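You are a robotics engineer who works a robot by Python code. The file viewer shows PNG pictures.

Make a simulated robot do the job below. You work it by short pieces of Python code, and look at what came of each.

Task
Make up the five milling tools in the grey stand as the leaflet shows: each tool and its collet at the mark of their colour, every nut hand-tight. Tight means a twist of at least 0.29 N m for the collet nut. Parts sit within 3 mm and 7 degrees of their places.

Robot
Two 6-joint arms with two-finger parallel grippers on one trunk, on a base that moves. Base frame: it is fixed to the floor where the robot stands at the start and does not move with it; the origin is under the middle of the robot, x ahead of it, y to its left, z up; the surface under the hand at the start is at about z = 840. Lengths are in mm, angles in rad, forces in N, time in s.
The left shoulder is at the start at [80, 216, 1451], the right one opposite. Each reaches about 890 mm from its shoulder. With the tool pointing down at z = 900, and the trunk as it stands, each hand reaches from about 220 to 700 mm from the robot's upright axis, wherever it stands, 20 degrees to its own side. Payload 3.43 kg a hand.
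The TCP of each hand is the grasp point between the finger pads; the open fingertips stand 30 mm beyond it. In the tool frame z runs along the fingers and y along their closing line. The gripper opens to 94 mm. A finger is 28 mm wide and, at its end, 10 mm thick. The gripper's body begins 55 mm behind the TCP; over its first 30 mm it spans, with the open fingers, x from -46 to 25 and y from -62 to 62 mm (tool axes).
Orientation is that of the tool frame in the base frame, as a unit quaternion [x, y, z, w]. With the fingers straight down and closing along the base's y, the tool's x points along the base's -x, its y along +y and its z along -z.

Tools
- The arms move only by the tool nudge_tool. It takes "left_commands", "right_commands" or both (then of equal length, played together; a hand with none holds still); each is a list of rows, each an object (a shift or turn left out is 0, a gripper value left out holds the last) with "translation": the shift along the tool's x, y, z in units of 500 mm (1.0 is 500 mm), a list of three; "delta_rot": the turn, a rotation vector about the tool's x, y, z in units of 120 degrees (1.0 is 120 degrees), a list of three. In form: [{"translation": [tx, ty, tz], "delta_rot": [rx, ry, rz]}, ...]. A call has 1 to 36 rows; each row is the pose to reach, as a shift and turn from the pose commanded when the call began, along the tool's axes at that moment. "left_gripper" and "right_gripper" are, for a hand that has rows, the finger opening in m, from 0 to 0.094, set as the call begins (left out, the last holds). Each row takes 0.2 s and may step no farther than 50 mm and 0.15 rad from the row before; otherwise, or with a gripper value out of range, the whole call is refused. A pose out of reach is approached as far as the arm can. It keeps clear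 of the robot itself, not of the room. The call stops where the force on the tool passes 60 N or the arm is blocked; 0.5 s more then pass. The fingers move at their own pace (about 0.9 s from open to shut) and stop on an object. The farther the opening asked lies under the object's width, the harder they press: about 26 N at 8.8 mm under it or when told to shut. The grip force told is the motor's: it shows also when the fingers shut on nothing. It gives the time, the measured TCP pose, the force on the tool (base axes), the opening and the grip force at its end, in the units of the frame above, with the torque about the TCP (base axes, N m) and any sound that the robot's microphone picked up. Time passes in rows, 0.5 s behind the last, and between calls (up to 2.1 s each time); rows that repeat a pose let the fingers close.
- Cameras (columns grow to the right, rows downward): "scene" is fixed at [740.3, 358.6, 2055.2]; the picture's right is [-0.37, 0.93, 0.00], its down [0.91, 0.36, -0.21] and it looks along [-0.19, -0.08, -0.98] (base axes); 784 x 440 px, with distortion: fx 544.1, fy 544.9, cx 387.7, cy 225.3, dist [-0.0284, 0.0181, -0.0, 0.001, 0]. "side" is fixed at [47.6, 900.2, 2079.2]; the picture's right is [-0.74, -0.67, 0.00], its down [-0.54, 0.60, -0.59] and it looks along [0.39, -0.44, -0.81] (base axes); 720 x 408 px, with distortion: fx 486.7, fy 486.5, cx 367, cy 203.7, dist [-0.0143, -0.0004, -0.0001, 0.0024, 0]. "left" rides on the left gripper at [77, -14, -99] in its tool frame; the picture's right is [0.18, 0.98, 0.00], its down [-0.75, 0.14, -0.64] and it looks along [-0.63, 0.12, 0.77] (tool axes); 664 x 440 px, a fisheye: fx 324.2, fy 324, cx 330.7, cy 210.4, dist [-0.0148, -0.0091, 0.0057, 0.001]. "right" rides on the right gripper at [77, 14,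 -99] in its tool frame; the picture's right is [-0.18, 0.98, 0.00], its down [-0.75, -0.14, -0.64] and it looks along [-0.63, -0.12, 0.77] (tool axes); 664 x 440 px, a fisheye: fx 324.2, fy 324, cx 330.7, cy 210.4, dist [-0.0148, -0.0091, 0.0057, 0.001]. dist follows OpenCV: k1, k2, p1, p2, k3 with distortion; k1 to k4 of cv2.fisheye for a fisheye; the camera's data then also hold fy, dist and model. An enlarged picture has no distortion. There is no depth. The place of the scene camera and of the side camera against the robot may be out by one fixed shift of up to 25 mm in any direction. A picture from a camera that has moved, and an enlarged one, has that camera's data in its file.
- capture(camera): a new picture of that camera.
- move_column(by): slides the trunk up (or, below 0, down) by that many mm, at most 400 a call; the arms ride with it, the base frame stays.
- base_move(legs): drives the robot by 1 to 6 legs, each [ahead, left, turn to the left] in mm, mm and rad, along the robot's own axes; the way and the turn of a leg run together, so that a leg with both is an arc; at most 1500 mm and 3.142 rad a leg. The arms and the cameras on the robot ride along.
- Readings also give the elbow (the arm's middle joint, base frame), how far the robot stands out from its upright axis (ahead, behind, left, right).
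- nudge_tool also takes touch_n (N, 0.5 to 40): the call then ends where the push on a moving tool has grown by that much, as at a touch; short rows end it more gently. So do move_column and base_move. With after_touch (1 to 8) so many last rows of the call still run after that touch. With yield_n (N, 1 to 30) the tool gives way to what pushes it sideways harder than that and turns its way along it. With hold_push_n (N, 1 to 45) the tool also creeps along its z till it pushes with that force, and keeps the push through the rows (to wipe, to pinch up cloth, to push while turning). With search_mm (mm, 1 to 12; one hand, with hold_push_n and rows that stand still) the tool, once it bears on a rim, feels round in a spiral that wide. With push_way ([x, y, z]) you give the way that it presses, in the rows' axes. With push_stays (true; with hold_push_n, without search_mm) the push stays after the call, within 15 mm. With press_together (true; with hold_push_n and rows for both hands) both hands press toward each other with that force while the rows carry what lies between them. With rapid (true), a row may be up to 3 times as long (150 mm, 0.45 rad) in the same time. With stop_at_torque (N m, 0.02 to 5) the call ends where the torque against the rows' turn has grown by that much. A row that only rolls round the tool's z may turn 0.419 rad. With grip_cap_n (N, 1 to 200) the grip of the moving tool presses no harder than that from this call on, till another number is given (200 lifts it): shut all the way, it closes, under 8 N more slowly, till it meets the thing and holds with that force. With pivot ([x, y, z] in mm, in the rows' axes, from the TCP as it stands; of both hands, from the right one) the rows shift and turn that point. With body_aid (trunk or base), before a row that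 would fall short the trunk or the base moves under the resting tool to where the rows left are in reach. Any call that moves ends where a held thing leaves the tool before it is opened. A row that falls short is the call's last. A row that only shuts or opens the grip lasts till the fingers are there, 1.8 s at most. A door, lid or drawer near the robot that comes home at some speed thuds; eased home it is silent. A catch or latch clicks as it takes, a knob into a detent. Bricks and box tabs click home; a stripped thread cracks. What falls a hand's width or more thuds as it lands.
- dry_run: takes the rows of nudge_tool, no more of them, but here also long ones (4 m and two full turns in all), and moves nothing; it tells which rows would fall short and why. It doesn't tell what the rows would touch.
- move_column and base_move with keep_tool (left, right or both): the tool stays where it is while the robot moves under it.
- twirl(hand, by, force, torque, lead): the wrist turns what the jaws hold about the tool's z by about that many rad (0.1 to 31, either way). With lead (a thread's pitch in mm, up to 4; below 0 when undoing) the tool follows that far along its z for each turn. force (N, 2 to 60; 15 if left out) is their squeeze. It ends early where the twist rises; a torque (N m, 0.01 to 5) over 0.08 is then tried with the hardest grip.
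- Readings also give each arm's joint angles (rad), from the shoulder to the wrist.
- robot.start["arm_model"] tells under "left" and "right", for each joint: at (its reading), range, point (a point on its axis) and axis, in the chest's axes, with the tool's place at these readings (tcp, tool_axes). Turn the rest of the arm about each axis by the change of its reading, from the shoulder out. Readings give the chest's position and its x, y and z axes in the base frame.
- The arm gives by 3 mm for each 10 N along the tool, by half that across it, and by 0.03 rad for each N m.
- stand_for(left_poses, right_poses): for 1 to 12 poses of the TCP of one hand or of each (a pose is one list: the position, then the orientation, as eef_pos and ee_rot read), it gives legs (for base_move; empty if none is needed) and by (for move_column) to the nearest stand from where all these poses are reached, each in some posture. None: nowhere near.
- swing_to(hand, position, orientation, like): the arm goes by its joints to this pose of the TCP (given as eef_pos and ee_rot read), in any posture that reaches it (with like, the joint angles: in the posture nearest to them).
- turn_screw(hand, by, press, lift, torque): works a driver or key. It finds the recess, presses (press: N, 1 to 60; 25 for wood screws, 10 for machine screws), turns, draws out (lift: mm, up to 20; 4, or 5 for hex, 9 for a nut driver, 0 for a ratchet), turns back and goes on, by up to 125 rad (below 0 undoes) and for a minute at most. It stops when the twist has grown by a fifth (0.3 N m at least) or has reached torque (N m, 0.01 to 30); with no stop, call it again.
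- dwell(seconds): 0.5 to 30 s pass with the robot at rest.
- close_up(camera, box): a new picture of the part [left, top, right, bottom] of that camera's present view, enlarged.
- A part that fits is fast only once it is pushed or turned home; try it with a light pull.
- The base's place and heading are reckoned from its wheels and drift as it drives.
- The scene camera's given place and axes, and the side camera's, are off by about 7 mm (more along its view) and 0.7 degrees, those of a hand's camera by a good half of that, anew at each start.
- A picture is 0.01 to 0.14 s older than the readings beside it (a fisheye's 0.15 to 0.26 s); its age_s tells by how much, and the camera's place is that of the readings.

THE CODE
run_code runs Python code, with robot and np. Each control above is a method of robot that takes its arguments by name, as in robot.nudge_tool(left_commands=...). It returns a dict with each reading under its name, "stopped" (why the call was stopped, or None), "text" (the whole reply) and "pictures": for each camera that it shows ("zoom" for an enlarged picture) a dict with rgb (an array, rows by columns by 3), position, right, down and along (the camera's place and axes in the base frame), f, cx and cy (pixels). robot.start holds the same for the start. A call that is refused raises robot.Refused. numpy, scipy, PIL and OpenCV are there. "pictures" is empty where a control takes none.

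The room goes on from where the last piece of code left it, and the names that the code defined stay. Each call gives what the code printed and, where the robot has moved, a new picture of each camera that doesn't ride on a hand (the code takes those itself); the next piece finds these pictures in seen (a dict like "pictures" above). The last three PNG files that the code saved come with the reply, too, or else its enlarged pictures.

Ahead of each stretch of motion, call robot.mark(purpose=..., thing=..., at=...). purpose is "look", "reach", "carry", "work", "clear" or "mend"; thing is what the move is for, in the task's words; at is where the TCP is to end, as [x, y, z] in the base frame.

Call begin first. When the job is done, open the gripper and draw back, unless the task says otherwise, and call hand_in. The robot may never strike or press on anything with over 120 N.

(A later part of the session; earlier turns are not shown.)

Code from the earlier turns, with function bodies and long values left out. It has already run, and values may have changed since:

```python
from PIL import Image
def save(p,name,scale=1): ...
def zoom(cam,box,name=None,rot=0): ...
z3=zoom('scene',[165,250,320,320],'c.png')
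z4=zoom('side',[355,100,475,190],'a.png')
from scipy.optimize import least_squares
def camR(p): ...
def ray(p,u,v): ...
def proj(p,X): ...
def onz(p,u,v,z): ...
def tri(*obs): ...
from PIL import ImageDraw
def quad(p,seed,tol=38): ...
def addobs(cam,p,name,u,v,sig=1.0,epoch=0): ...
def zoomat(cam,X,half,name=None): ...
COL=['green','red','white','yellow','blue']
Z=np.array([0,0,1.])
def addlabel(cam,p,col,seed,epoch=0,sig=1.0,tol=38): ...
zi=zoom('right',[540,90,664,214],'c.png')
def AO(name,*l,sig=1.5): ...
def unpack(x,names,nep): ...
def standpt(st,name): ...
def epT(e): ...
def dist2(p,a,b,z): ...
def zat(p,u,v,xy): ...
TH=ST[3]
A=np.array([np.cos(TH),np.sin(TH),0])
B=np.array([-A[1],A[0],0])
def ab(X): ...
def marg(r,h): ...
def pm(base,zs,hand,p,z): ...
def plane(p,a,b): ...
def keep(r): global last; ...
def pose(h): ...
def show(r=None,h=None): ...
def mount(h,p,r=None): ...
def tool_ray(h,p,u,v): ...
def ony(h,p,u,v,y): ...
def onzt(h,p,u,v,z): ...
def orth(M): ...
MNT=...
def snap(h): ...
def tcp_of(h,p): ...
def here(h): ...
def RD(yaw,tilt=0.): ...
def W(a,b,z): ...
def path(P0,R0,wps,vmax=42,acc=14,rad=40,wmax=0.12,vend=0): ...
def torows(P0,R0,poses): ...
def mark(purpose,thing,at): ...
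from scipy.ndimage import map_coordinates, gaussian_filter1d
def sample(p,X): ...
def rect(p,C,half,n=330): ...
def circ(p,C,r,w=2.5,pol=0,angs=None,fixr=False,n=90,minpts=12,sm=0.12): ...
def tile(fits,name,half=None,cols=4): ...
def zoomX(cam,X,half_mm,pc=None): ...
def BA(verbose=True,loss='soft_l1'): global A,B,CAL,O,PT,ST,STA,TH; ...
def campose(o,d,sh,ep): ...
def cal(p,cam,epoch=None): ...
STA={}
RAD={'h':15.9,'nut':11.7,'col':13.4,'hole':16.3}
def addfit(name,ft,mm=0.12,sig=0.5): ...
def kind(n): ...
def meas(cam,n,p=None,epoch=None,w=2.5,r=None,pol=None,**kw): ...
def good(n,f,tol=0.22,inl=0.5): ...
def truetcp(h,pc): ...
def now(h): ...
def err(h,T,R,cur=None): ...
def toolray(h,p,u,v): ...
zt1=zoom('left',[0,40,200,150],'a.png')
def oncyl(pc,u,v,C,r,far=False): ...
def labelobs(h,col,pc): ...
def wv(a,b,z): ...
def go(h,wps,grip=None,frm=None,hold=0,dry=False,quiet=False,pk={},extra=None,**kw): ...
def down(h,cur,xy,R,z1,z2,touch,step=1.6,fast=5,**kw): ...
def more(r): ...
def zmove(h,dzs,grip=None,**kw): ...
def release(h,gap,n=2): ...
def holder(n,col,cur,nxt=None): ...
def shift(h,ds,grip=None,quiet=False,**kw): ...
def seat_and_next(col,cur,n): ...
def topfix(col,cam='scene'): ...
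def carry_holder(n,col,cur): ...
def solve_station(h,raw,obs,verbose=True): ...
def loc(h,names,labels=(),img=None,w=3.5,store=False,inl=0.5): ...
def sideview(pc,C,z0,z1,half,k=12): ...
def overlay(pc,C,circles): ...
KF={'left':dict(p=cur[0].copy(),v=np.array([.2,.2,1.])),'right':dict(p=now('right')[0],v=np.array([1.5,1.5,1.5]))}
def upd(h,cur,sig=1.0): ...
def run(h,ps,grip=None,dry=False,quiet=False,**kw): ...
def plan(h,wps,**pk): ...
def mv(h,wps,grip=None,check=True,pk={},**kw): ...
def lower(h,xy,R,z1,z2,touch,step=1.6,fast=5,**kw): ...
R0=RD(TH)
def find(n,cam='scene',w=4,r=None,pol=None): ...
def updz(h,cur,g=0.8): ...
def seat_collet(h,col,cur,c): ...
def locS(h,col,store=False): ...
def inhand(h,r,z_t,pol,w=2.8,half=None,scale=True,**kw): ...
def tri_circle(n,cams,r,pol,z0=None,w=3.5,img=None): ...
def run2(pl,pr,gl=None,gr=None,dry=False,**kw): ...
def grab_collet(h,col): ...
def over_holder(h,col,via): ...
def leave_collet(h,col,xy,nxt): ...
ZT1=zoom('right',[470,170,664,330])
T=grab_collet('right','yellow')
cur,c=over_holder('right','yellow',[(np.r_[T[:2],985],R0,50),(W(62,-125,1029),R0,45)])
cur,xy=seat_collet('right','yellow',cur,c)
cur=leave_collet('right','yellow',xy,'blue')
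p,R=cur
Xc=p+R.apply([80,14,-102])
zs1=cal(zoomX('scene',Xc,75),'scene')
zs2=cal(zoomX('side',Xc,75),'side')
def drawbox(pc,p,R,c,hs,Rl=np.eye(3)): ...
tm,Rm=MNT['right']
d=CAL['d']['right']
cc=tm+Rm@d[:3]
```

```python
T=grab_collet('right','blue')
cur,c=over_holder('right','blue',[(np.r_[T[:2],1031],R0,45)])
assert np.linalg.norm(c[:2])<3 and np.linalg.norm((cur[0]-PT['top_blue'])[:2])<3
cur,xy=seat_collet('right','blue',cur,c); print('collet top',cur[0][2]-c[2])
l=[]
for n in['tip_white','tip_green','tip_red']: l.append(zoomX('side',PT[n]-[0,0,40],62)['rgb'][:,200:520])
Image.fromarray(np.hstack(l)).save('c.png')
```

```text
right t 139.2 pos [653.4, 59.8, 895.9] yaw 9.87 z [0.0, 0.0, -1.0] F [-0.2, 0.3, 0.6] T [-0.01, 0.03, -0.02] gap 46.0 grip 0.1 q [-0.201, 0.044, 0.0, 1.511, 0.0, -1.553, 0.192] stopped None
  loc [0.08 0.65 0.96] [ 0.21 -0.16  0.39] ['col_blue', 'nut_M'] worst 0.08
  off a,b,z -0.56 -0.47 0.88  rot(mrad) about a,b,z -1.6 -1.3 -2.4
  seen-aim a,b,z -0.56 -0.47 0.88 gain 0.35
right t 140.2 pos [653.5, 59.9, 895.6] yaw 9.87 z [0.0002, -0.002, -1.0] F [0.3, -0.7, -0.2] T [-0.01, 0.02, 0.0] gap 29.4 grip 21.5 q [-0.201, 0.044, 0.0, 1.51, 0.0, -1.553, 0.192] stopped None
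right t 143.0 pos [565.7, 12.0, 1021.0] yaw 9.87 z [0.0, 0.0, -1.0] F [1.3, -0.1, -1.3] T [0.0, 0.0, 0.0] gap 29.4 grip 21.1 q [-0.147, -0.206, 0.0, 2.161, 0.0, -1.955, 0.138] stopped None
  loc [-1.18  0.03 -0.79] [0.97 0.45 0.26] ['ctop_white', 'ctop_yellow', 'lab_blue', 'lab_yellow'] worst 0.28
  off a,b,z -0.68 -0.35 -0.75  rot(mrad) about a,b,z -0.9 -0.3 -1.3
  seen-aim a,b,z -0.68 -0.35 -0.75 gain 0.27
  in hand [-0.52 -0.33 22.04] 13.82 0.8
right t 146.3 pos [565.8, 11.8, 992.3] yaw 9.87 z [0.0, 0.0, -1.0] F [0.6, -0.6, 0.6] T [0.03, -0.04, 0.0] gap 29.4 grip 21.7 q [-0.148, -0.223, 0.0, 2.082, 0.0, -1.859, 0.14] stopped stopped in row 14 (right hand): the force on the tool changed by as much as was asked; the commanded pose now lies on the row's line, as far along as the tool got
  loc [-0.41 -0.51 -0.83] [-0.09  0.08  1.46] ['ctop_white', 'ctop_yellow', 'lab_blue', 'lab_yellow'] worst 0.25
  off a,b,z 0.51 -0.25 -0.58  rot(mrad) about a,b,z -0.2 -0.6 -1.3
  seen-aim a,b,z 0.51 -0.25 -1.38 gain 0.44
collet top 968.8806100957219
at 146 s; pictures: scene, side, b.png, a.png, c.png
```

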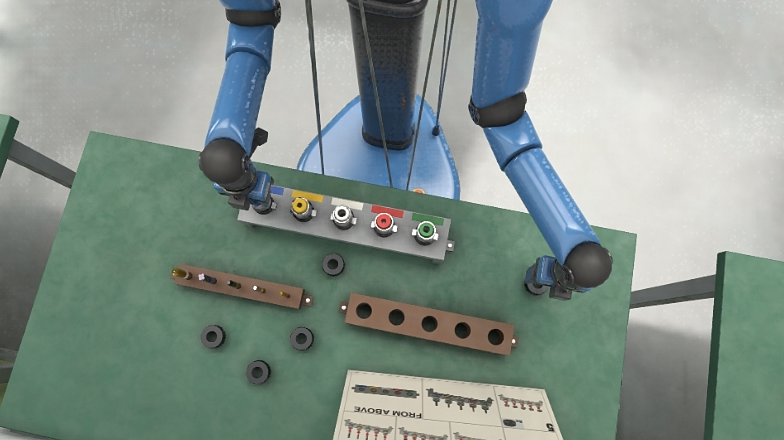

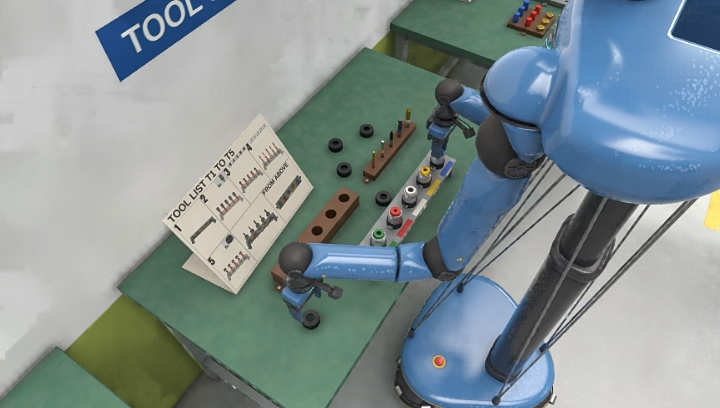

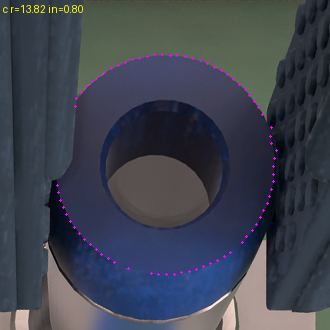

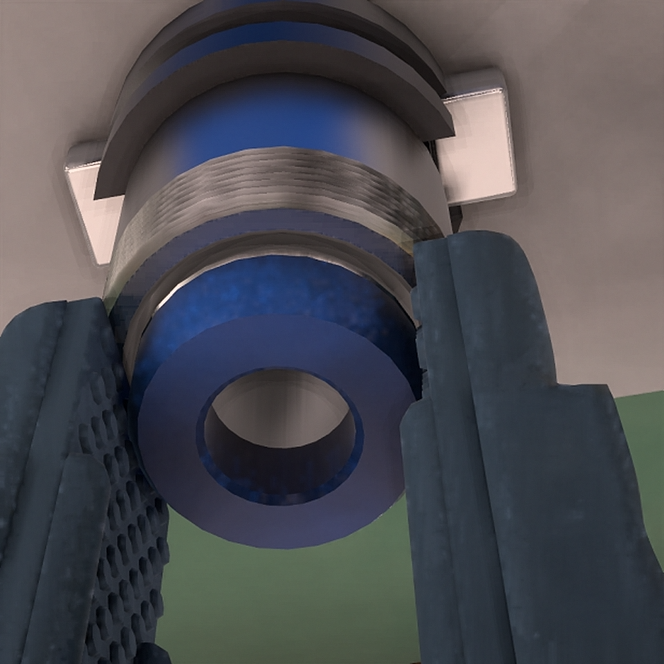

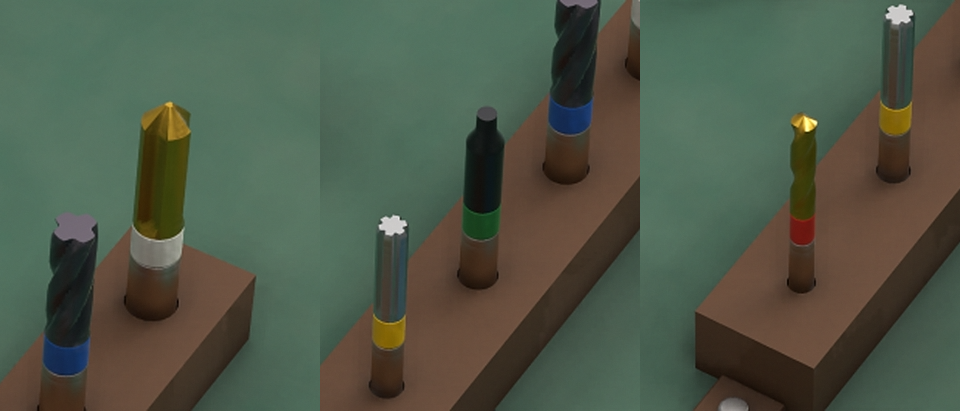

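```python
BA()
for c_ in COL: print(c_,PT['tip_'+c_],ab(PT['tip_'+c_]))
for n in['nut_L','nut_M','nut_F1','nut_F2','nut_F3']: print(n,PT[n],ab(PT[n]))
Image.fromarray(np.hstack([sideview(cal(zoomX('side',PT['tip_'+c_]-[0,0,40],55),'side'),PT['tip_'+c_],835,960,16,k=8) for c_ in COL])).save('a.png')
pz=cal(ZT1,'right'); pl_=cal(zt1,'left'); pi_=cal(zi,'right',1)
Image.fromarray(np.hstack([sideview(pl_,PT['tip_green'],835,960,16,k=8),sideview(pz,PT['tip_red'],835,960,16,k=8),sideview(pi_,PT['tip_white'],835,960,16,k=8),sideview(pz,PT['tip_yellow'],835,960,16,k=8),sideview(pi_,PT['tip_blue'],835,960,16,k=8)])).save('b.png')
HR={}
l=[]
for c_,r in[('green',7.1),('red',5.1),('white',9.1),('yellow',6.1)]:
    f=circ(cal(zoomX('scene',PT['ctop_'+c_],22),'scene'),PT['ctop_'+c_],r,w=0.6,pol=1); l.append((c_,f)); print(c_,f['r'],ab(f['C'])-ab(PT['ctop_'+c_]))
tile(l,'c.png')
```

```text
scene [ 0.9  -0.41 -1.01] [-0.25 -0.08  0.42] sd [3.77 3.8  4.64] [0.14 0.08 0.07]
side [-0.77  1.13  3.4 ] [ 0.66 -0.33 -0.18] sd [3.71 3.83 4.72] [0.08 0.09 0.08]
left [-4.45 -2.05 -4.96] [ 0.08 -0.08 -0.29] sd [0.21 0.34 0.48] [0.1  0.05 0.05]
right [ 2.52 -3.78  3.03] [-0.07  0.2   0.11] sd [0.29 0.45 0.47] [0.15 0.08 0.06]
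shift [  0.08  10.36 -12.97] stand [535.53 185.42 906.53] 10.01 [ 87.98 -35.04  16.    68.06  -0.01   0.29] sd [0.32 0.26 0.51] ep [-5.37 -3.17  0.  ] finger [13.51 29.69]
  station left [ 336.  492. 1099.] [ 0.01 -0.07 -0.38] [-1.71 -0.71  0.18] n 26 rms 0.89
  station right [ 586. -412. 1187.] [-0.03  0.03 -0.07] [-0.18  0.23 -0.09] n 9 rms 0.68
  station left [ 445.  668. 1152.] [ 0.02  0.37 -0.45] [0.64 0.68 1.35] n 6 rms 0.67
  station right [ 839. -183. 1239.] [0.19 0.07 0.03] [ 0.12 -0.46 -0.32] n 7 rms 0.63
  station left [ 542.  470. 1118.] [-0.7   0.33  0.5 ] [ 1.75  1.1  -0.31] n 6 rms 0.04
  station left [ 625.  268. 1083.] [-0.48  0.11  0.21] [ 0.25  1.31 -0.84] n 6 rms 0.05
  station left [ 626.  268. 1042.] [ 0.14 -0.96 -0.98] [-0.94  0.18 -0.92] n 3 rms 0.05
  station left [ 623.  267. 1099.] [ 1.23 -1.12  0.05] [-0.76 -0.83 -0.85] n 4 rms 0.06
  station left [ 491.  -15. 1120.] [ 0.27 -0.22 -0.42] [-0.04 -1.12  1.21] n 16 rms 0.07
  station left [ 491.  -16. 1058.] [-0.14  0.1   0.46] [ 0.07  0.41 -0.8 ] n 12 rms 0.06
  station left [ 614.  340. 1079.] [-0.46 -0.06 -0.15] [-0.15  0.42  0.58] n 4 rms 0.03
  station left [ 479.   72. 1118.] [0.36 0.53 0.46] [-0.05 -0.93  0.33] n 13 rms 0.12
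  station left [ 432.  332. 1062.] [-0.35 -0.57 -0.48] [-0.21  0.54 -0.25] n 6 rms 0.07
  station right [ 524. -170. 1025.] [-0.03  0.03  0.02] [0.06 0.01 0.07] n 1 rms 0.0
  station right [ 456.  185. 1119.] [0.74 0.54 1.84] [-0.2  -0.86  0.93] n 16 rms 0.3
  station right [ 579. -113. 1019.] [ 0.02 -0.52  1.97] [ 0.82 -0.41 -0.89] n 2 rms 0.08
  station right [ 471.   98. 1120.] [2.01 0.58 0.94] [ 0.69 -1.68  0.57] n 7 rms 0.11
  station right [ 576.   61. 1022.] [-0.63  0.16 -1.22] [-0.07  0.81 -0.14] n 2 rms 0.12
  station right [ 488.   12. 1120.] [-0.9   0.06 -0.97] [0.02 1.15 0.  ] n 10 rms 0.09
worst [(3.1, 'left', 2, 'h1'), (2.0, 'left', 2, 'nut_F2'), (1.6, 'right', 3, 'col_blue'), (1.5, 'left', 4, 'h2'), (1.4, 'left', 2, 'hole_yellow'), (1.3, 'side', 1, 'nut_F3'), (1.3, 'left', 2, 'col_blue'), (1.2, 'right', 5, 'nut_F3')]
green [747.46  19.93 937.  ] [ 179.95 -199.79]
red [727.5  130.29 942.09] [179.47 -87.65]
white [767.02 -90.35 947.44] [ 180.05 -311.79]
yellow [737.94  74.68 936.77] [ 180.09 -144.22]
blue [757.21 -35.16 942.18] [ 179.98 -255.74]
nut_L [506.73 624.81 859.83] [ 47.99 437.71]
nut_M [628.65 193.08 859.84] [93.03 -8.63]
nut_F1 [801.41 190.6  859.85] [262.73 -41.09]
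nut_F2 [899.49 130.84 859.84] [ 348.94 -116.99]
nut_F3 [867.18   9.37 859.84] [ 296.02 -230.99]
green 7.162374712425723 [-0.04 -0.15]
red 5.170845940667592 [0.03 0.01]
white 8.796919992327295 [-0.22 -0.15]
yellow 5.858853383853045 [-0.3 -0.4]
at 146 s; pictures: a.png, b.png, c.png
```

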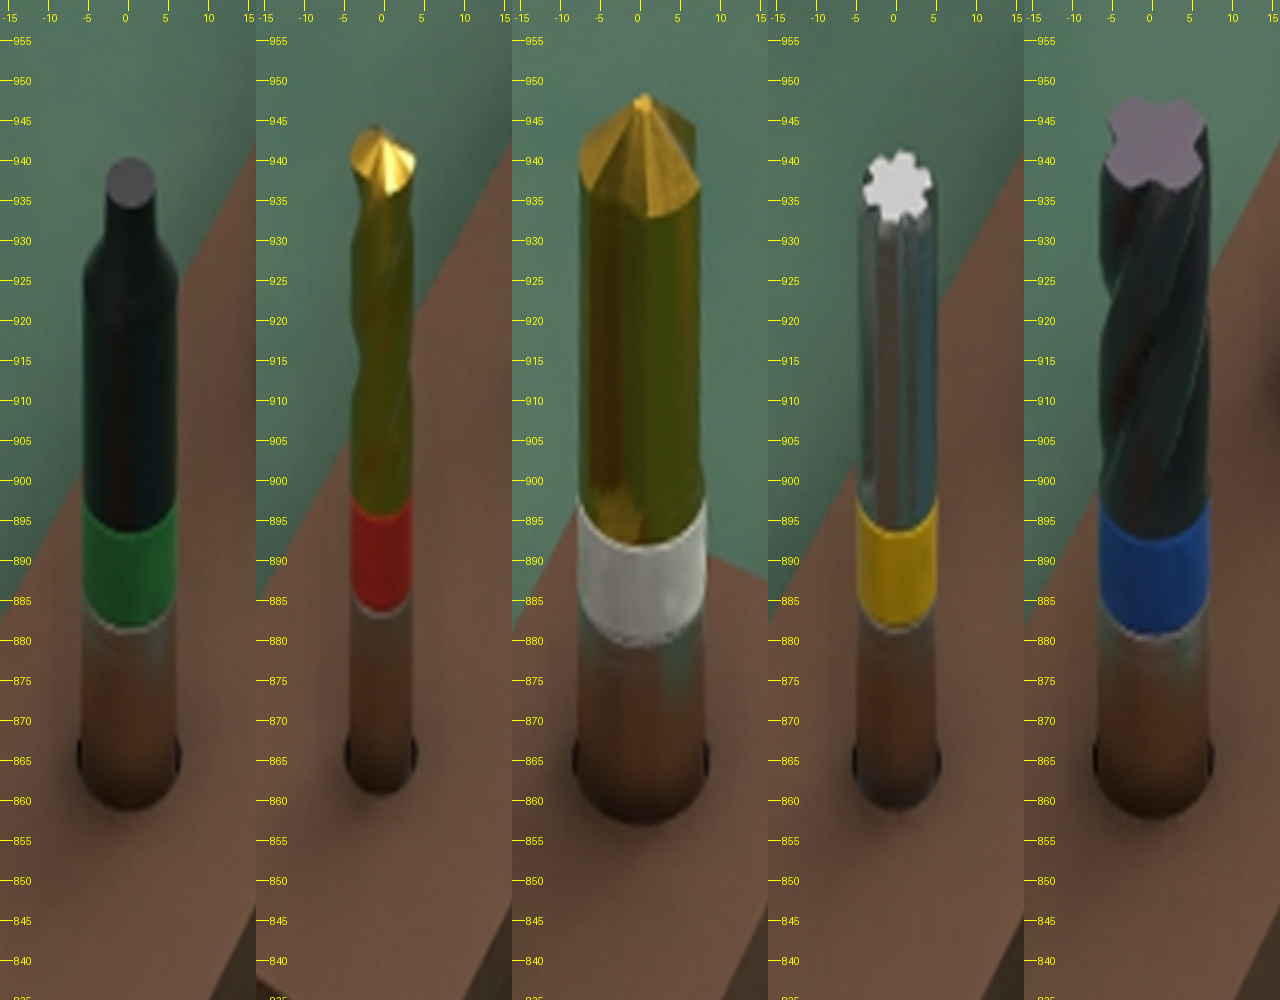

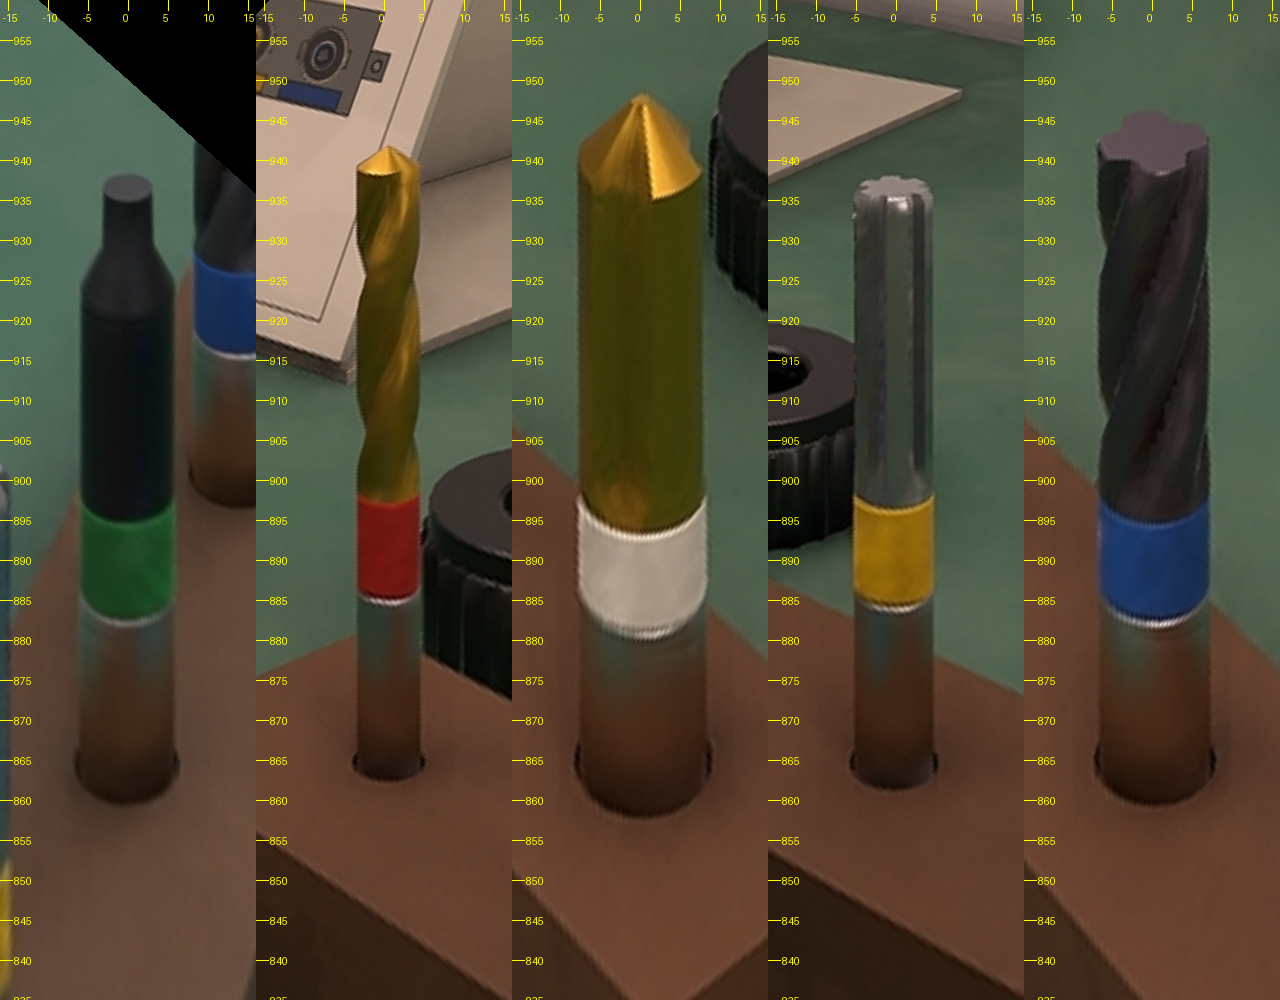

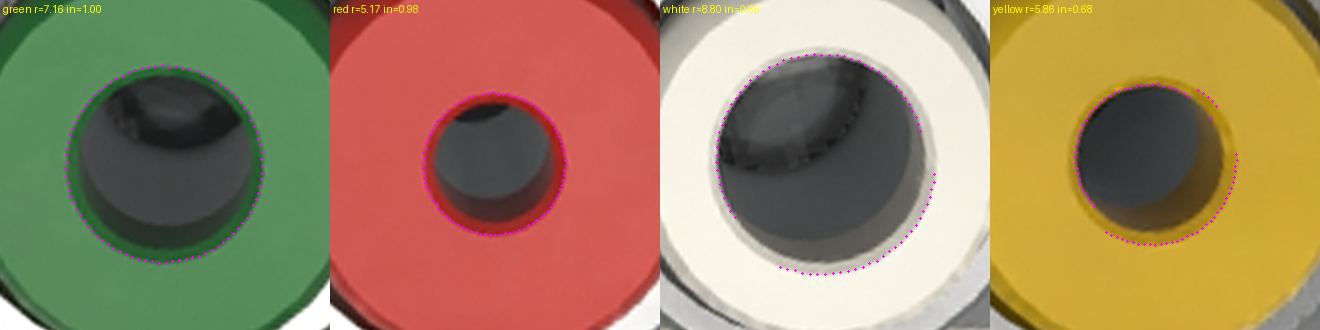

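```python
ZS=ST[2]; ZC=ZS+60.0
for c_ in COL[:4]:
    n='ctop_'+c_; print(n,ab(PT[n]),PT[n][2].round(2)); PT[n][2]=ZC; f=find(n)
    if f: PT[n]=f['C']; addfit(n,f)
DIA=dict(green=12,red=8,white=16,yellow=10,blue=14); RT=RD(TH,np.radians(8)); R0=RD(TH)
mark('clear','blue collet',[*xy[:2],1010])
run('right',[(KF['right']['p']+0.3*Z,R0)],grip=44)
PT['ctop_blue']=np.r_[PT['top_blue'][:2],ZC]
T=np.r_[PT['tip_green'][:2],950]; mark('reach','green tool',[*T[:2],914])
mv('right',[(np.r_[xy[:2],1015],R0,10),(np.r_[T[:2],1003]-30*A,RT,35),(np.r_[T[:2],985],RT,15),(T,RT)],pk=dict(acc=7))
PT['ctop_blue']=tri_circle('ctop_blue',['scene','side'],13.77,-1,img='b.png')
save(snap('right'),'a.png',1.5); err('right',T,RT)
```

```text
ctop_green [ -0.19 175.6 ] 966.58
   ctop_green scene moved by [-0.   -0.16] (np.float64(13.73), 0.98) ok
ctop_red [-0.7  87.48] 966.58
   ctop_red scene moved by [0.03 0.01] (np.float64(13.73), 0.98) ok
ctop_white [-0.31  0.45] 966.59
   ctop_white scene moved by [0.06 0.04] (np.float64(13.74), 0.94) ok
ctop_yellow [  0.04 -87.45] 966.58
   ctop_yellow scene moved by [ 0.02 -0.22] (np.float64(13.73), 0.72) ok
right t 147.1 pos [566.0, 11.9, 992.0] yaw 9.87 z [0.0, 0.0, -1.0] F [0.1, 0.2, 0.2] T [0.0, 0.0, 0.0] gap 44.2 grip 0.0 q [-0.148, -0.223, 0.0, 2.082, 0.0, -1.859, 0.14] stopped None
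right t 149.8 pos [747.3, 20.8, 951.3] yaw 9.78 z [0.1361, 0.0237, -0.9904] F [0.4, 0.0, 0.3] T [-0.02, -0.01, 0.0] gap 44.2 grip 0.1 q [-0.044, 0.178, 0.0, 1.511, -0.002, -1.55, 0.033] stopped None
   ctop_blue [   0.68 -176.94] 966.16 [0.1, 0.1] [('scene', (np.float64(13.73), 0.78)), ('side', (np.float64(13.72), 0.71))]
  off a,b,z -1.03 1.49 -0.53  rot(mrad) about a,b,z 3.9 1.3 -0.4
at 150 s; pictures: scene, side, b.png, a.png
```

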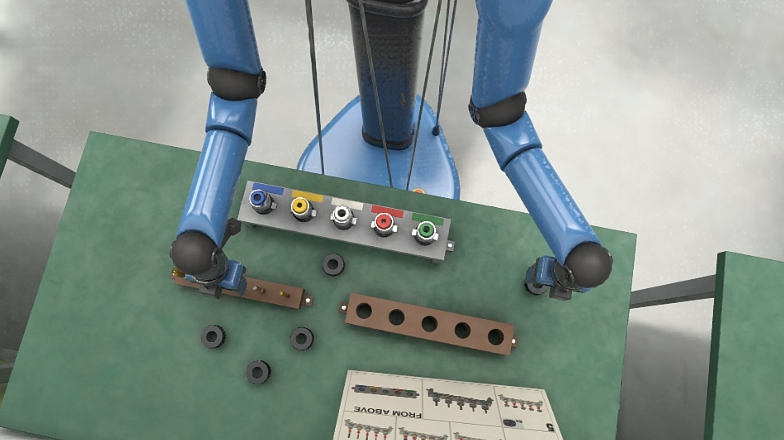

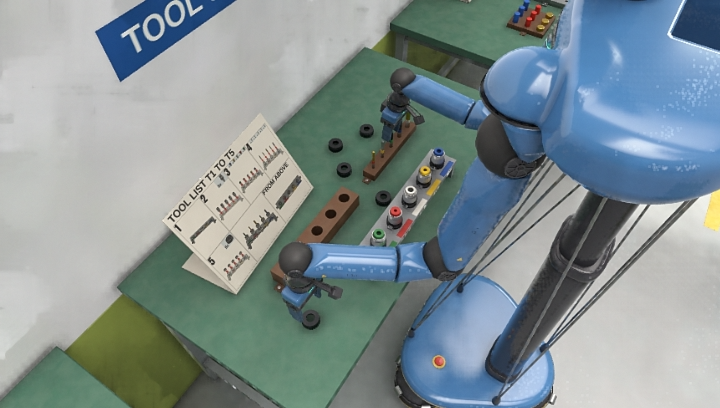

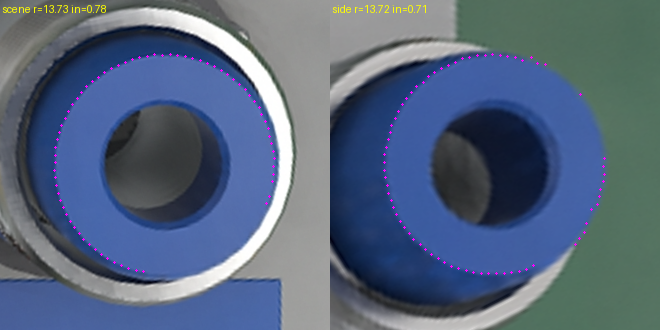

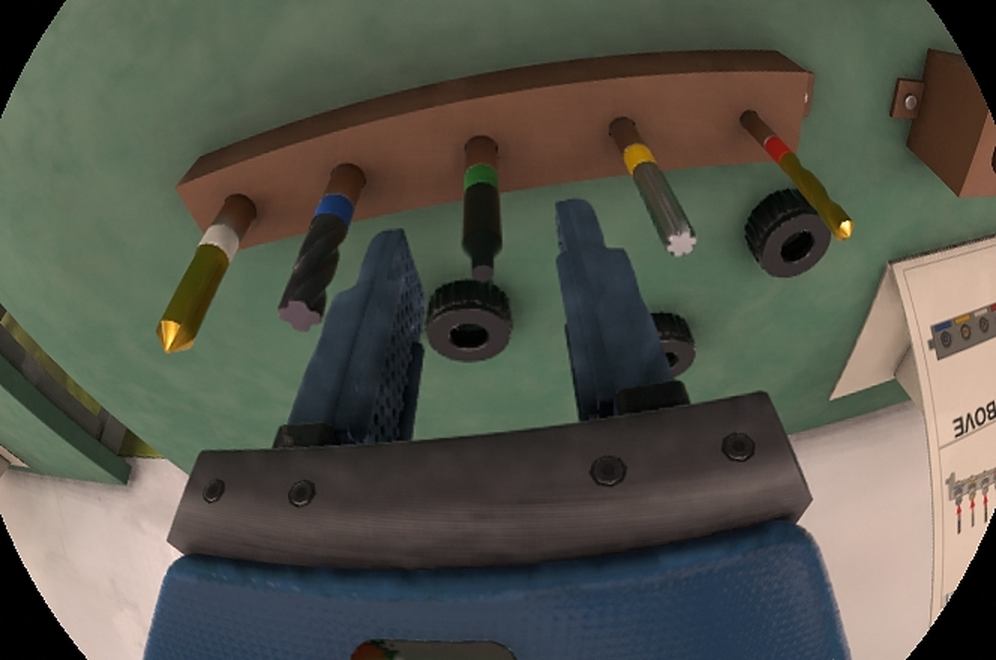

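```python
PT['ctop_blue'][2]=ZC; f=find('ctop_blue'); PT['ctop_blue']=f['C']
def contour(cam,C,u,r,segs):
    """outline points of a cylinder and their outward directions, as seen from cam"""
    P=[];N=[]
    for s in segs:
        if s[0]=='side':
            for t in np.arange(s[1],s[2]+.01,1.0):
                c=C+u*t; v=cam-c; v-=u*(v@u); D=np.linalg.norm(v); v/=D; w=np.cross(u,v); k=r/D
                for sg in(s[3] if len(s)>3 else(-1,1)):
                    n=k*v+sg*np.sqrt(1-k*k)*w; P.append(c+r*n); N.append(n)
        else:
            c=C+u*s[1]; v=cam-c; v-=u*(v@u); v/=np.linalg.norm(v); w=np.cross(u,v); rr=s[2] if len(s)>2 else r
            for a in np.radians(np.linspace(-60,60,13)):
                n=np.cos(a)*v+np.sin(a)*w; P.append(c+rr*n); N.append(n)
    return np.array(P),np.array(N)
def cylfit(views,C,u,r,w=2.5,free='xy',prior=None,img=None):
    """views: (picture, segments). free: xy, xyz, or with t for the lean"""
    C=np.array(C,float); u=np.array(u,float); C0=C.copy(); u0=u.copy()
    def model(x): 
        uu=u0+x[3]*A/50+x[4]*B/50; return C0+x[:3],uu/np.linalg.norm(uu)
    def profile(p,P,N,rs):
        I=sample(p,P[:,None,:]+rs[None,:,None]*N[:,None,:]); G=gaussian_filter1d(I,0.15/(rs[1]-rs[0]),axis=1,order=1)/(rs[1]-rs[0])
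        return np.nan_to_num(np.linalg.norm(G,axis=2))
    x=np.zeros(5); rs=np.arange(-w-1,w+1,0.05); ds=np.arange(-w,w+.01,0.15); DA,DB=np.meshgrid(ds,ds,indexing='ij'); sc=np.zeros_like(DA)
    for p,segs in views:
        P,N=contour(p['position'],C,u,r,segs); g=profile(p,P,N,rs); g=np.sqrt(g/(np.percentile(g,98)+1e-6)).clip(0,1); g=gaussian_filter1d(g,2,axis=1)
        off=DA[...,None]*(N@A)+DB[...,None]*(N@B); sc+=g[np.arange(len(P)),np.clip(np.round((off-rs[0])/0.05).astype(int),0,len(rs)-1)].mean(-1)
    i=np.unravel_index(sc.argmax(),sc.shape); x[:3]=DA[i]*A+DB[i]*B
    sg=np.array([5,5,5 if 'z' in free else 1e-3,1 if 't' in free else 1e-3,1 if 't' in free else 1e-3]) if prior is None else np.array(prior,float)
    for ww in(0.8,0.45):
        rs=np.arange(-ww-.3,ww+.3,0.04); E=[]
        for p,segs in views:
            P,N=contour(p['position'],*model(x),r,segs); g=profile(p,P,N,rs); g[:,:6]=0; g[:,-6:]=0; j=g.argmax(1); pk=g.max(1)
            ok=(pk>0.2*np.percentile(pk,70))&(j>6)&(j<len(rs)-7); uv=proj(p,P+rs[j][:,None]*N); dn=proj(p,P+0.1*N)-proj(p,P)
            E.append((uv,dn,ok))
        # each residual is taken across the outline in the picture
        def res(y):
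            out=[]
            for (p,segs),(uv,dn,ok) in zip(views,E):
                Cc,uu=model(y); P,N=contour(p['position'],Cc,uu,r,segs); q=proj(p,P); isarc=np.abs(np.einsum('ij,ij->i',N,(p['position']-P)/np.linalg.norm(p['position']-P,axis=1)[:,None]))>0.02
                T_=np.where(isarc[:,None],np.cross(uu,N),uu); t=proj(p,P+0.1*T_)-q; t/=np.linalg.norm(t,axis=1)[:,None]
                k=np.linalg.norm(P-p['position'],axis=1)/p['f']
                out.append((((uv-q)[:,0]*t[:,1]-(uv-q)[:,1]*t[:,0])*k)[ok]/0.15)
            return np.concatenate(out+[y/sg])
        s=least_squares(res,x,loss='cauchy',f_scale=1.0,x_scale=sg); x=s.x
    e=res(x)[:-5]*0.15; Cc,uu=model(x)
    ims=[]
    for (p,segs),(uv,dn,ok) in zip(views,E):
        im=Image.fromarray(p['rgb']); d=ImageDraw.Draw(im)
        for a,b in proj(p,contour(p['position'],Cc,uu,r,segs)[0]): d.ellipse([a-1,b-1,a+1,b+1],fill=(255,0,255))
        ims.append(np.array(im.resize((int(im.width*500/im.height),500))))
    if img: Image.fromarray(np.hstack(ims)).save(img)
    return dict(C=Cc,u=uu,inl=float((abs(e)<0.2).sum()/sum(len(q[2]) for q in E)),ims=ims,p=views[0][0])
BAND=[('side',-5,5),('arc',-6),('arc',6)]
ims=[]
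for c_ in COL:
    X=np.r_[PT['tip_'+c_][:2],892.3]; PT['band_'+c_]=X
    f=cylfit([(cal(zoomX('right',X,18),'right'),BAND)],X,Z,DIA[c_]/2,w=3); d=f['C']-X; print(c_,round(d@A,2),round(d@B,2),f['inl']); ims.append(f['ims'][0][:,90:410])
Image.fromarray(np.hstack(ims)).save('a.png')
```

```text
ctop_blue scene moved by [0.11 0.18] (np.float64(13.73), 0.78) ok
green -2.84 1.54 0.7708333333333334
red -2.34 0.06 0.5
white -3.24 3.38 0.7083333333333334
yellow -3.15 1.3 0.7916666666666666
blue -2.99 2.2 0.6458333333333334
at 150 s; pictures: a.png
```

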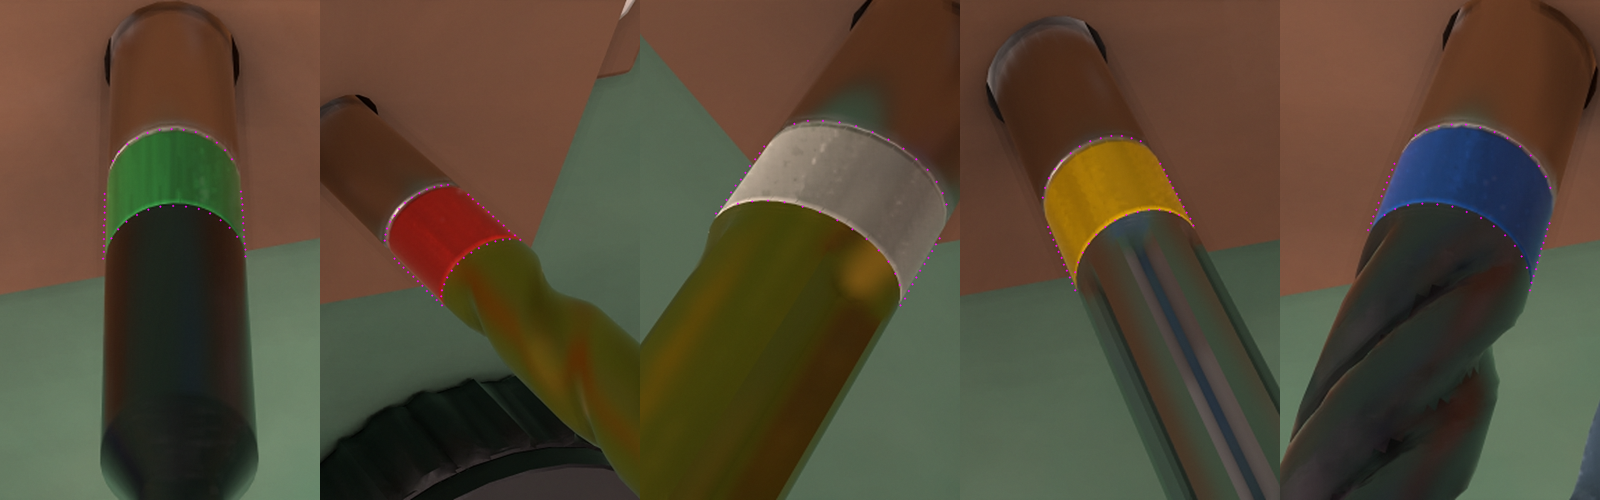

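```python
ims=[]
for c_,pz_ in[('green',None),('red',None),('white',None),('yellow',None),('blue',None)]:
    X=PT['band_'+c_]; views=[(cal(z3,'scene'),[('side',-5,5),('arc',-6),('arc',6)]),(cal(zs_tools,'side') if 'zs_tools' in globals() else cal(z4,'side'),BAND)]
    if c_ in('green','yellow','red'): views.append((cal(zt1,'left'),BAND))
    f=cylfit(views,X,Z,DIA[c_]/2,w=1.2,free='xyz'); print(c_,ab(f['C']),f['C'][2].round(2),f['inl']); PT['band_'+c_]=f['C']
zb_=np.mean([PT['band_'+c_][2] for c_ in('green','yellow','red')]); print(zb_)
for c_ in COL: PT['band_'+c_][2]=zb_
def locT(h,cols,names=(),img=None):
    raw=snap(h); STA.pop((h,0,np.array(raw['position'],float).round(3).tobytes()),None); pc=cal(raw,h); obs=[]; ims=[]
    for c_ in cols:
        X=PT['band_'+c_]; z=zoomX(h,X,18,pc)
        if z is None: continue
        try: f=cylfit([(cal(z,h),BAND)],X,Z,DIA[c_]/2,w=3.8)
        except Exception: continue
        ims.append(f['ims'][0][:,90:410])
        if f['inl']>0.45: obs.append(('band_'+c_,X,(f['C']-pc['position'])@camR(pc),0.25))
    for n in names:
        try: f=meas(h,n,zoomX(h,PT[n],24,pc),w=4.5,pol=1)
        except Exception: continue
        if good(n,f,0.08+RAD['nut']*3.2/(pc['position'][2]-PT[n][2]),0.6): c=(f['C']-pc['position'])@camR(pc); obs.append((n,PT[n],c,0.4,np.linalg.norm(c)*RAD['nut']/f['r']))
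    if obs: solve_station(h,raw,obs)
    else: print('  no landmarks')
    if img and ims: Image.fromarray(np.hstack(ims)).save(img)
    return truetcp(h,cal(raw,h))
T=np.r_[PT['band_green'][:2],950]
cur=locT('right',COL,img='a.png'); err('right',T,RT,cur); upd('right',cur,0.8)
```

```text
green [ 180.04 -200.37] 892.52 0.4236111111111111
red [180.04 -88.05] 893.32 0.4791666666666667
white [ 180.06 -311.75] 893.81 0.6875
yellow [ 180.18 -144.14] 892.82 0.625
blue [ 180.08 -255.82] 893.92 0.6458333333333334
892.8880579697983
  loc [ 2.12 -1.21  2.13] [-0.42 -0.89  0.25] ['band_blue', 'band_green', 'band_red', 'band_white', 'band_yellow'] worst 0.29
  off a,b,z 0.83 0.47 1.68  rot(mrad) about a,b,z 3.4 0.5 -0.1
  seen-aim a,b,z 0.92 -0.10 1.68 gain 0.28
at 150 s; pictures: a.png
```

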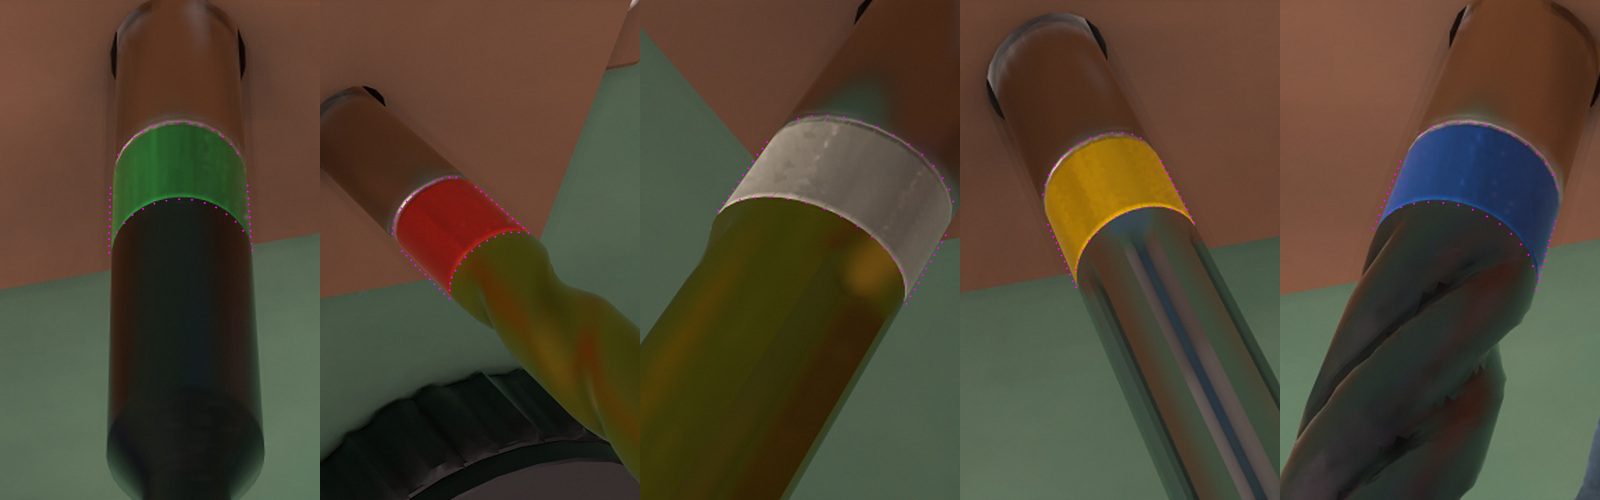

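```python
LEFT_T=list(COL); GR={}
def grab_tool(col,move=True):
    T=np.r_[PT['band_'+col][:2],914.]
    if move: mv('right',[(T,RT)],grip=DIA[col]+16,pk=dict(vmax=14,acc=4.5))
    cur=locT('right',LEFT_T); err('right',T,RT,cur); upd('right',cur,0.6)
    assert np.linalg.norm(cur[0]-T)<4.5
    r=run('right',[(T,RT)]*2,grip=max(DIA[col]-9,0)); assert DIA[col]-4<r['right_finger_gap']<DIA[col]+1.5
    cur=locT('right',LEFT_T); err('right',T,RT,cur); LEFT_T.remove(col)
    GR[col]=cur[1].inv().apply(PT['band_'+col]-cur[0]); print('  band in hand',GR[col])
    return T
def over_collet(col,T,z=1044.):
    T2=np.r_[PT['ctop_'+col][:2],z]; mark('carry',col+' tool',[*T2[:2],1005]); bT=ab(T2)[1]; b0=ab(T)[1]
    mv('right',[(np.r_[T[:2],990],RT,42),(W(70,bT-0.18*(bT-b0),z+6),RT,55),(T2+[0,0,6],RT,10),(T2,RT)],pk=dict(acc=6))
    cur=locS('right',col); err('right',T2,RT,cur); upd('right',cur,0.8)
    return cur
T=grab_tool('green')
cur=over_collet('green',T)
Xb=cur[0]+cur[1].apply(GR['green'])
pr_=cal(zoomX('right',Xb-[0,0,35],35),'right'); ps_=cal(zoomX('side',Xb-[0,0,35],45),'side'); save(pr_,'a.png'); save(ps_,'b.png')
Image.fromarray(np.hstack([sideview(pr_,Xb,940,1040,22,k=8),sideview(ps_,Xb,940,1040,22,k=8)])).save('c.png'); print(Xb)
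```

```text
right t 151.5 pos [747.8, 21.2, 913.0] yaw 9.78 z [0.1361, 0.0237, -0.9904] F [-0.4, -0.3, -0.1] T [0.0, 0.01, -0.02] gap 28.3 grip 0.0 q [-0.044, 0.185, 0.0, 1.382, -0.003, -1.429, 0.033] stopped None
  loc [ 0.13 -0.24 -1.38] [0.36 0.3  1.14] ['band_blue', 'band_green', 'band_red', 'band_white', 'band_yellow'] worst 0.33
  off a,b,z 0.84 0.55 -2.16  rot(mrad) about a,b,z 1.8 -0.1 -0.9
  seen-aim a,b,z 0.84 0.55 -2.16 gain 0.36
right t 152.4 pos [747.4, 20.7, 914.6] yaw 9.78 z [0.136, 0.0256, -0.9904] F [-0.1, 0.4, 0.9] T [0.06, 0.05, 0.01] gap 11.3 grip 23.0 q [-0.04, 0.183, 0.0, 1.391, -0.002, -1.435, 0.031] stopped None
  loc [ 0.6  -1.11 -1.49] [-0.87  0.02  0.78] ['band_blue', 'band_red', 'band_white', 'band_yellow'] worst 0.16
  off a,b,z 0.02 -0.25 -0.70  rot(mrad) about a,b,z 3.3 0.0 -0.8
  band in hand [ 2.86  0.18 20.21]
Traceback (most recent call last):
  File "code68", line 18, in <module>
    cur=over_collet('green',T)
  File "code68", line 14, in over_collet
    mv('right',[(np.r_[T[:2],990],RT,42),(W(70,bT-0.18*(bT-b0),z+6),RT,55),(T2+[0,0,6],RT,10),(T2,RT)],pk=dict(acc=6))
    ~~^^^^^^^^^^^^^^^^^^^^^^^^^^^^^^^^^^^^^^^^^^^^^^^^^^^^^^^^^^^^^^^^^^^^^^^^^^^^^^^^^^^^^^^^^^^^^^^^^^^^^^^^^^^^^^^^
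  File "code45", line 23, in mv
    t=run(h,ps,dry=True); assert t.startswith('every row'),t
                                 ~~~~~~~~~~~~^^^^^^^^^^^^^
AssertionError: right hand would fall short: row 17, 18, 19 (row 17: the arm would meet the robot's body; short by 9.0 mm and 0.0 rad; no clear posture reaches the last pose from here; it does with the base 0.0 mm ahead and 100.0 to the left; it does with the tool turned by [-0.052, 0.262, 0.0] rad about the base axes; with body_aid the robot looks for a place from which the rows are in reach)
at 152 s; pictures: scene, side, 793_zoom.png, 794_zoom.png, 795_zoom.png
```

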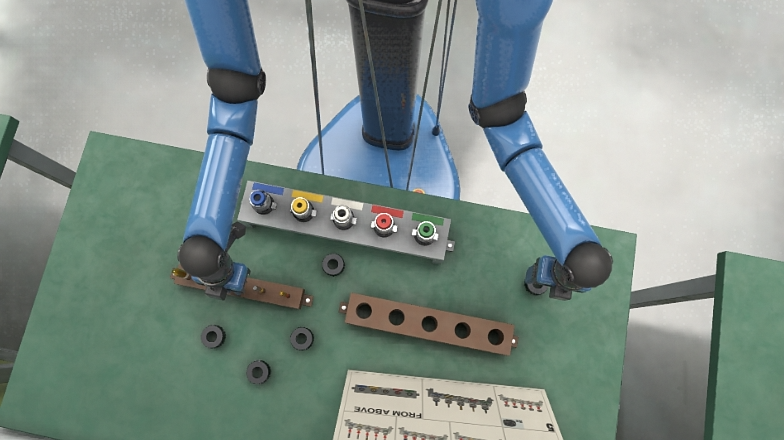

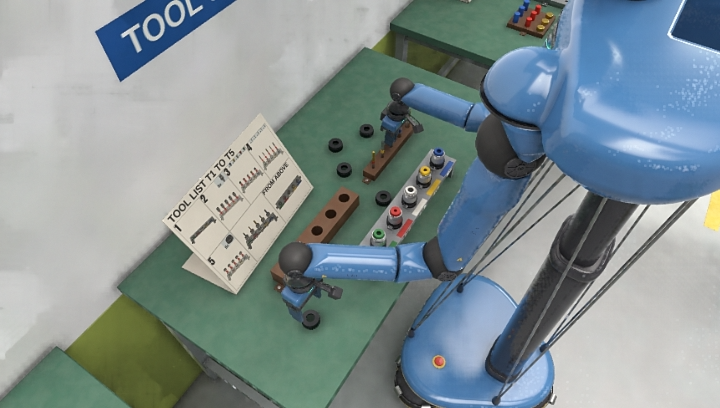

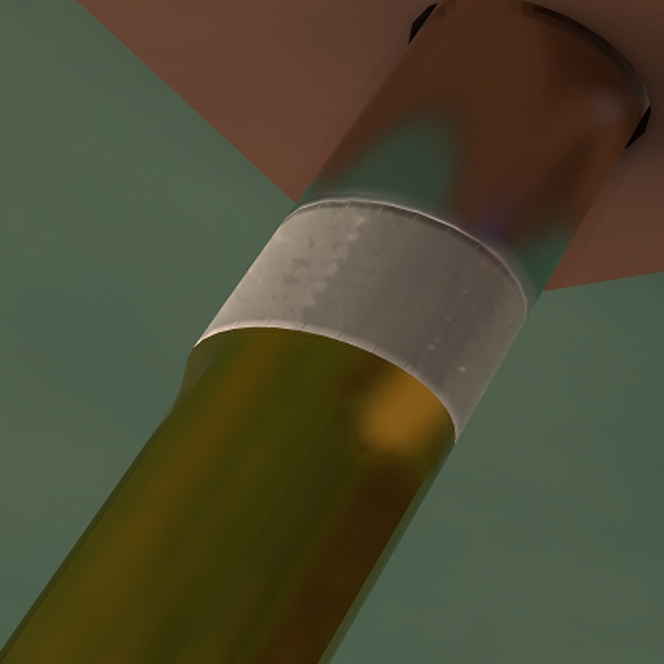

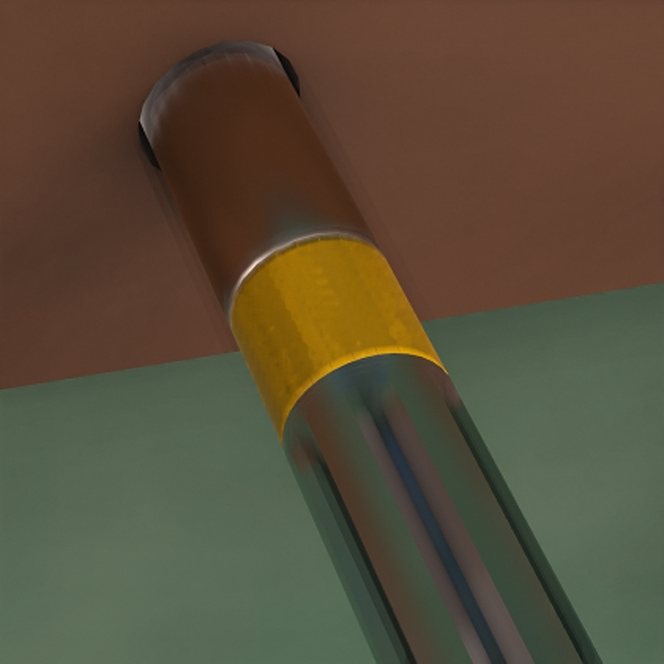

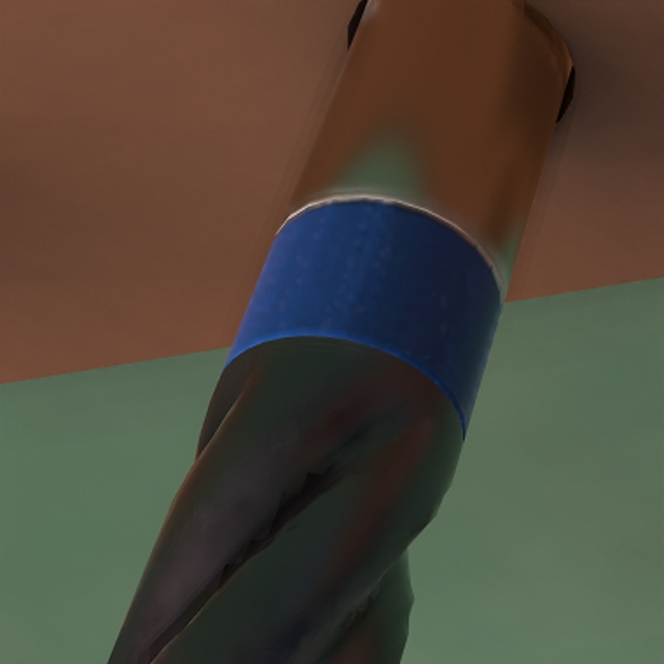

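```python
T=np.r_[PT['band_green'][:2],914.]
def toolpath(col,T,yaw,z=1044.):
    T2=np.r_[PT['ctop_'+col][:2],z]; bT=ab(T2)[1]; b0=ab(T)[1]; R=RD(TH+yaw,np.radians(8))
    return [(np.r_[T[:2],990],RT,42),(W(70,bT-0.18*(bT-b0),z+6),R,55),(T2+[0,0,6],R,10),(T2,R)],T2,R
for col in['green','red','white']:
  for yaw in(0,30,50,70,90):
    wps,T2,R=toolpath(col,T,np.radians(yaw)); t=run('right',plan('right',wps+[(T2-[0,0,48],R)],acc=6),dry=True); print(col,yaw,t[:150])
```

```text
green 0 right hand would fall short: row 16, 17, 18, 19, 20 (row 16: the arm would meet the robot's body; short by 18.0 mm and 0.0 rad; no clear posture reach
green 30 right hand would fall short: row 17, 18, 19, 20, 21 (row 17: the arm would meet the robot's body; short by 8.0 mm and 0.0 rad; no clear posture reache
green 50 every row is in reach
green 70 every row is in reach
green 90 every row is in reach
red 0 every row is in reach
red 30 every row is in reach
red 50 every row is in reach
red 70 every row is in reach
red 90 every row is in reach
white 0 every row is in reach
white 30 every row is in reach
white 50 every row is in reach
white 70 every row is in reach
white 90 every row is in reach
at 152 s; pictures: scene, side
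```

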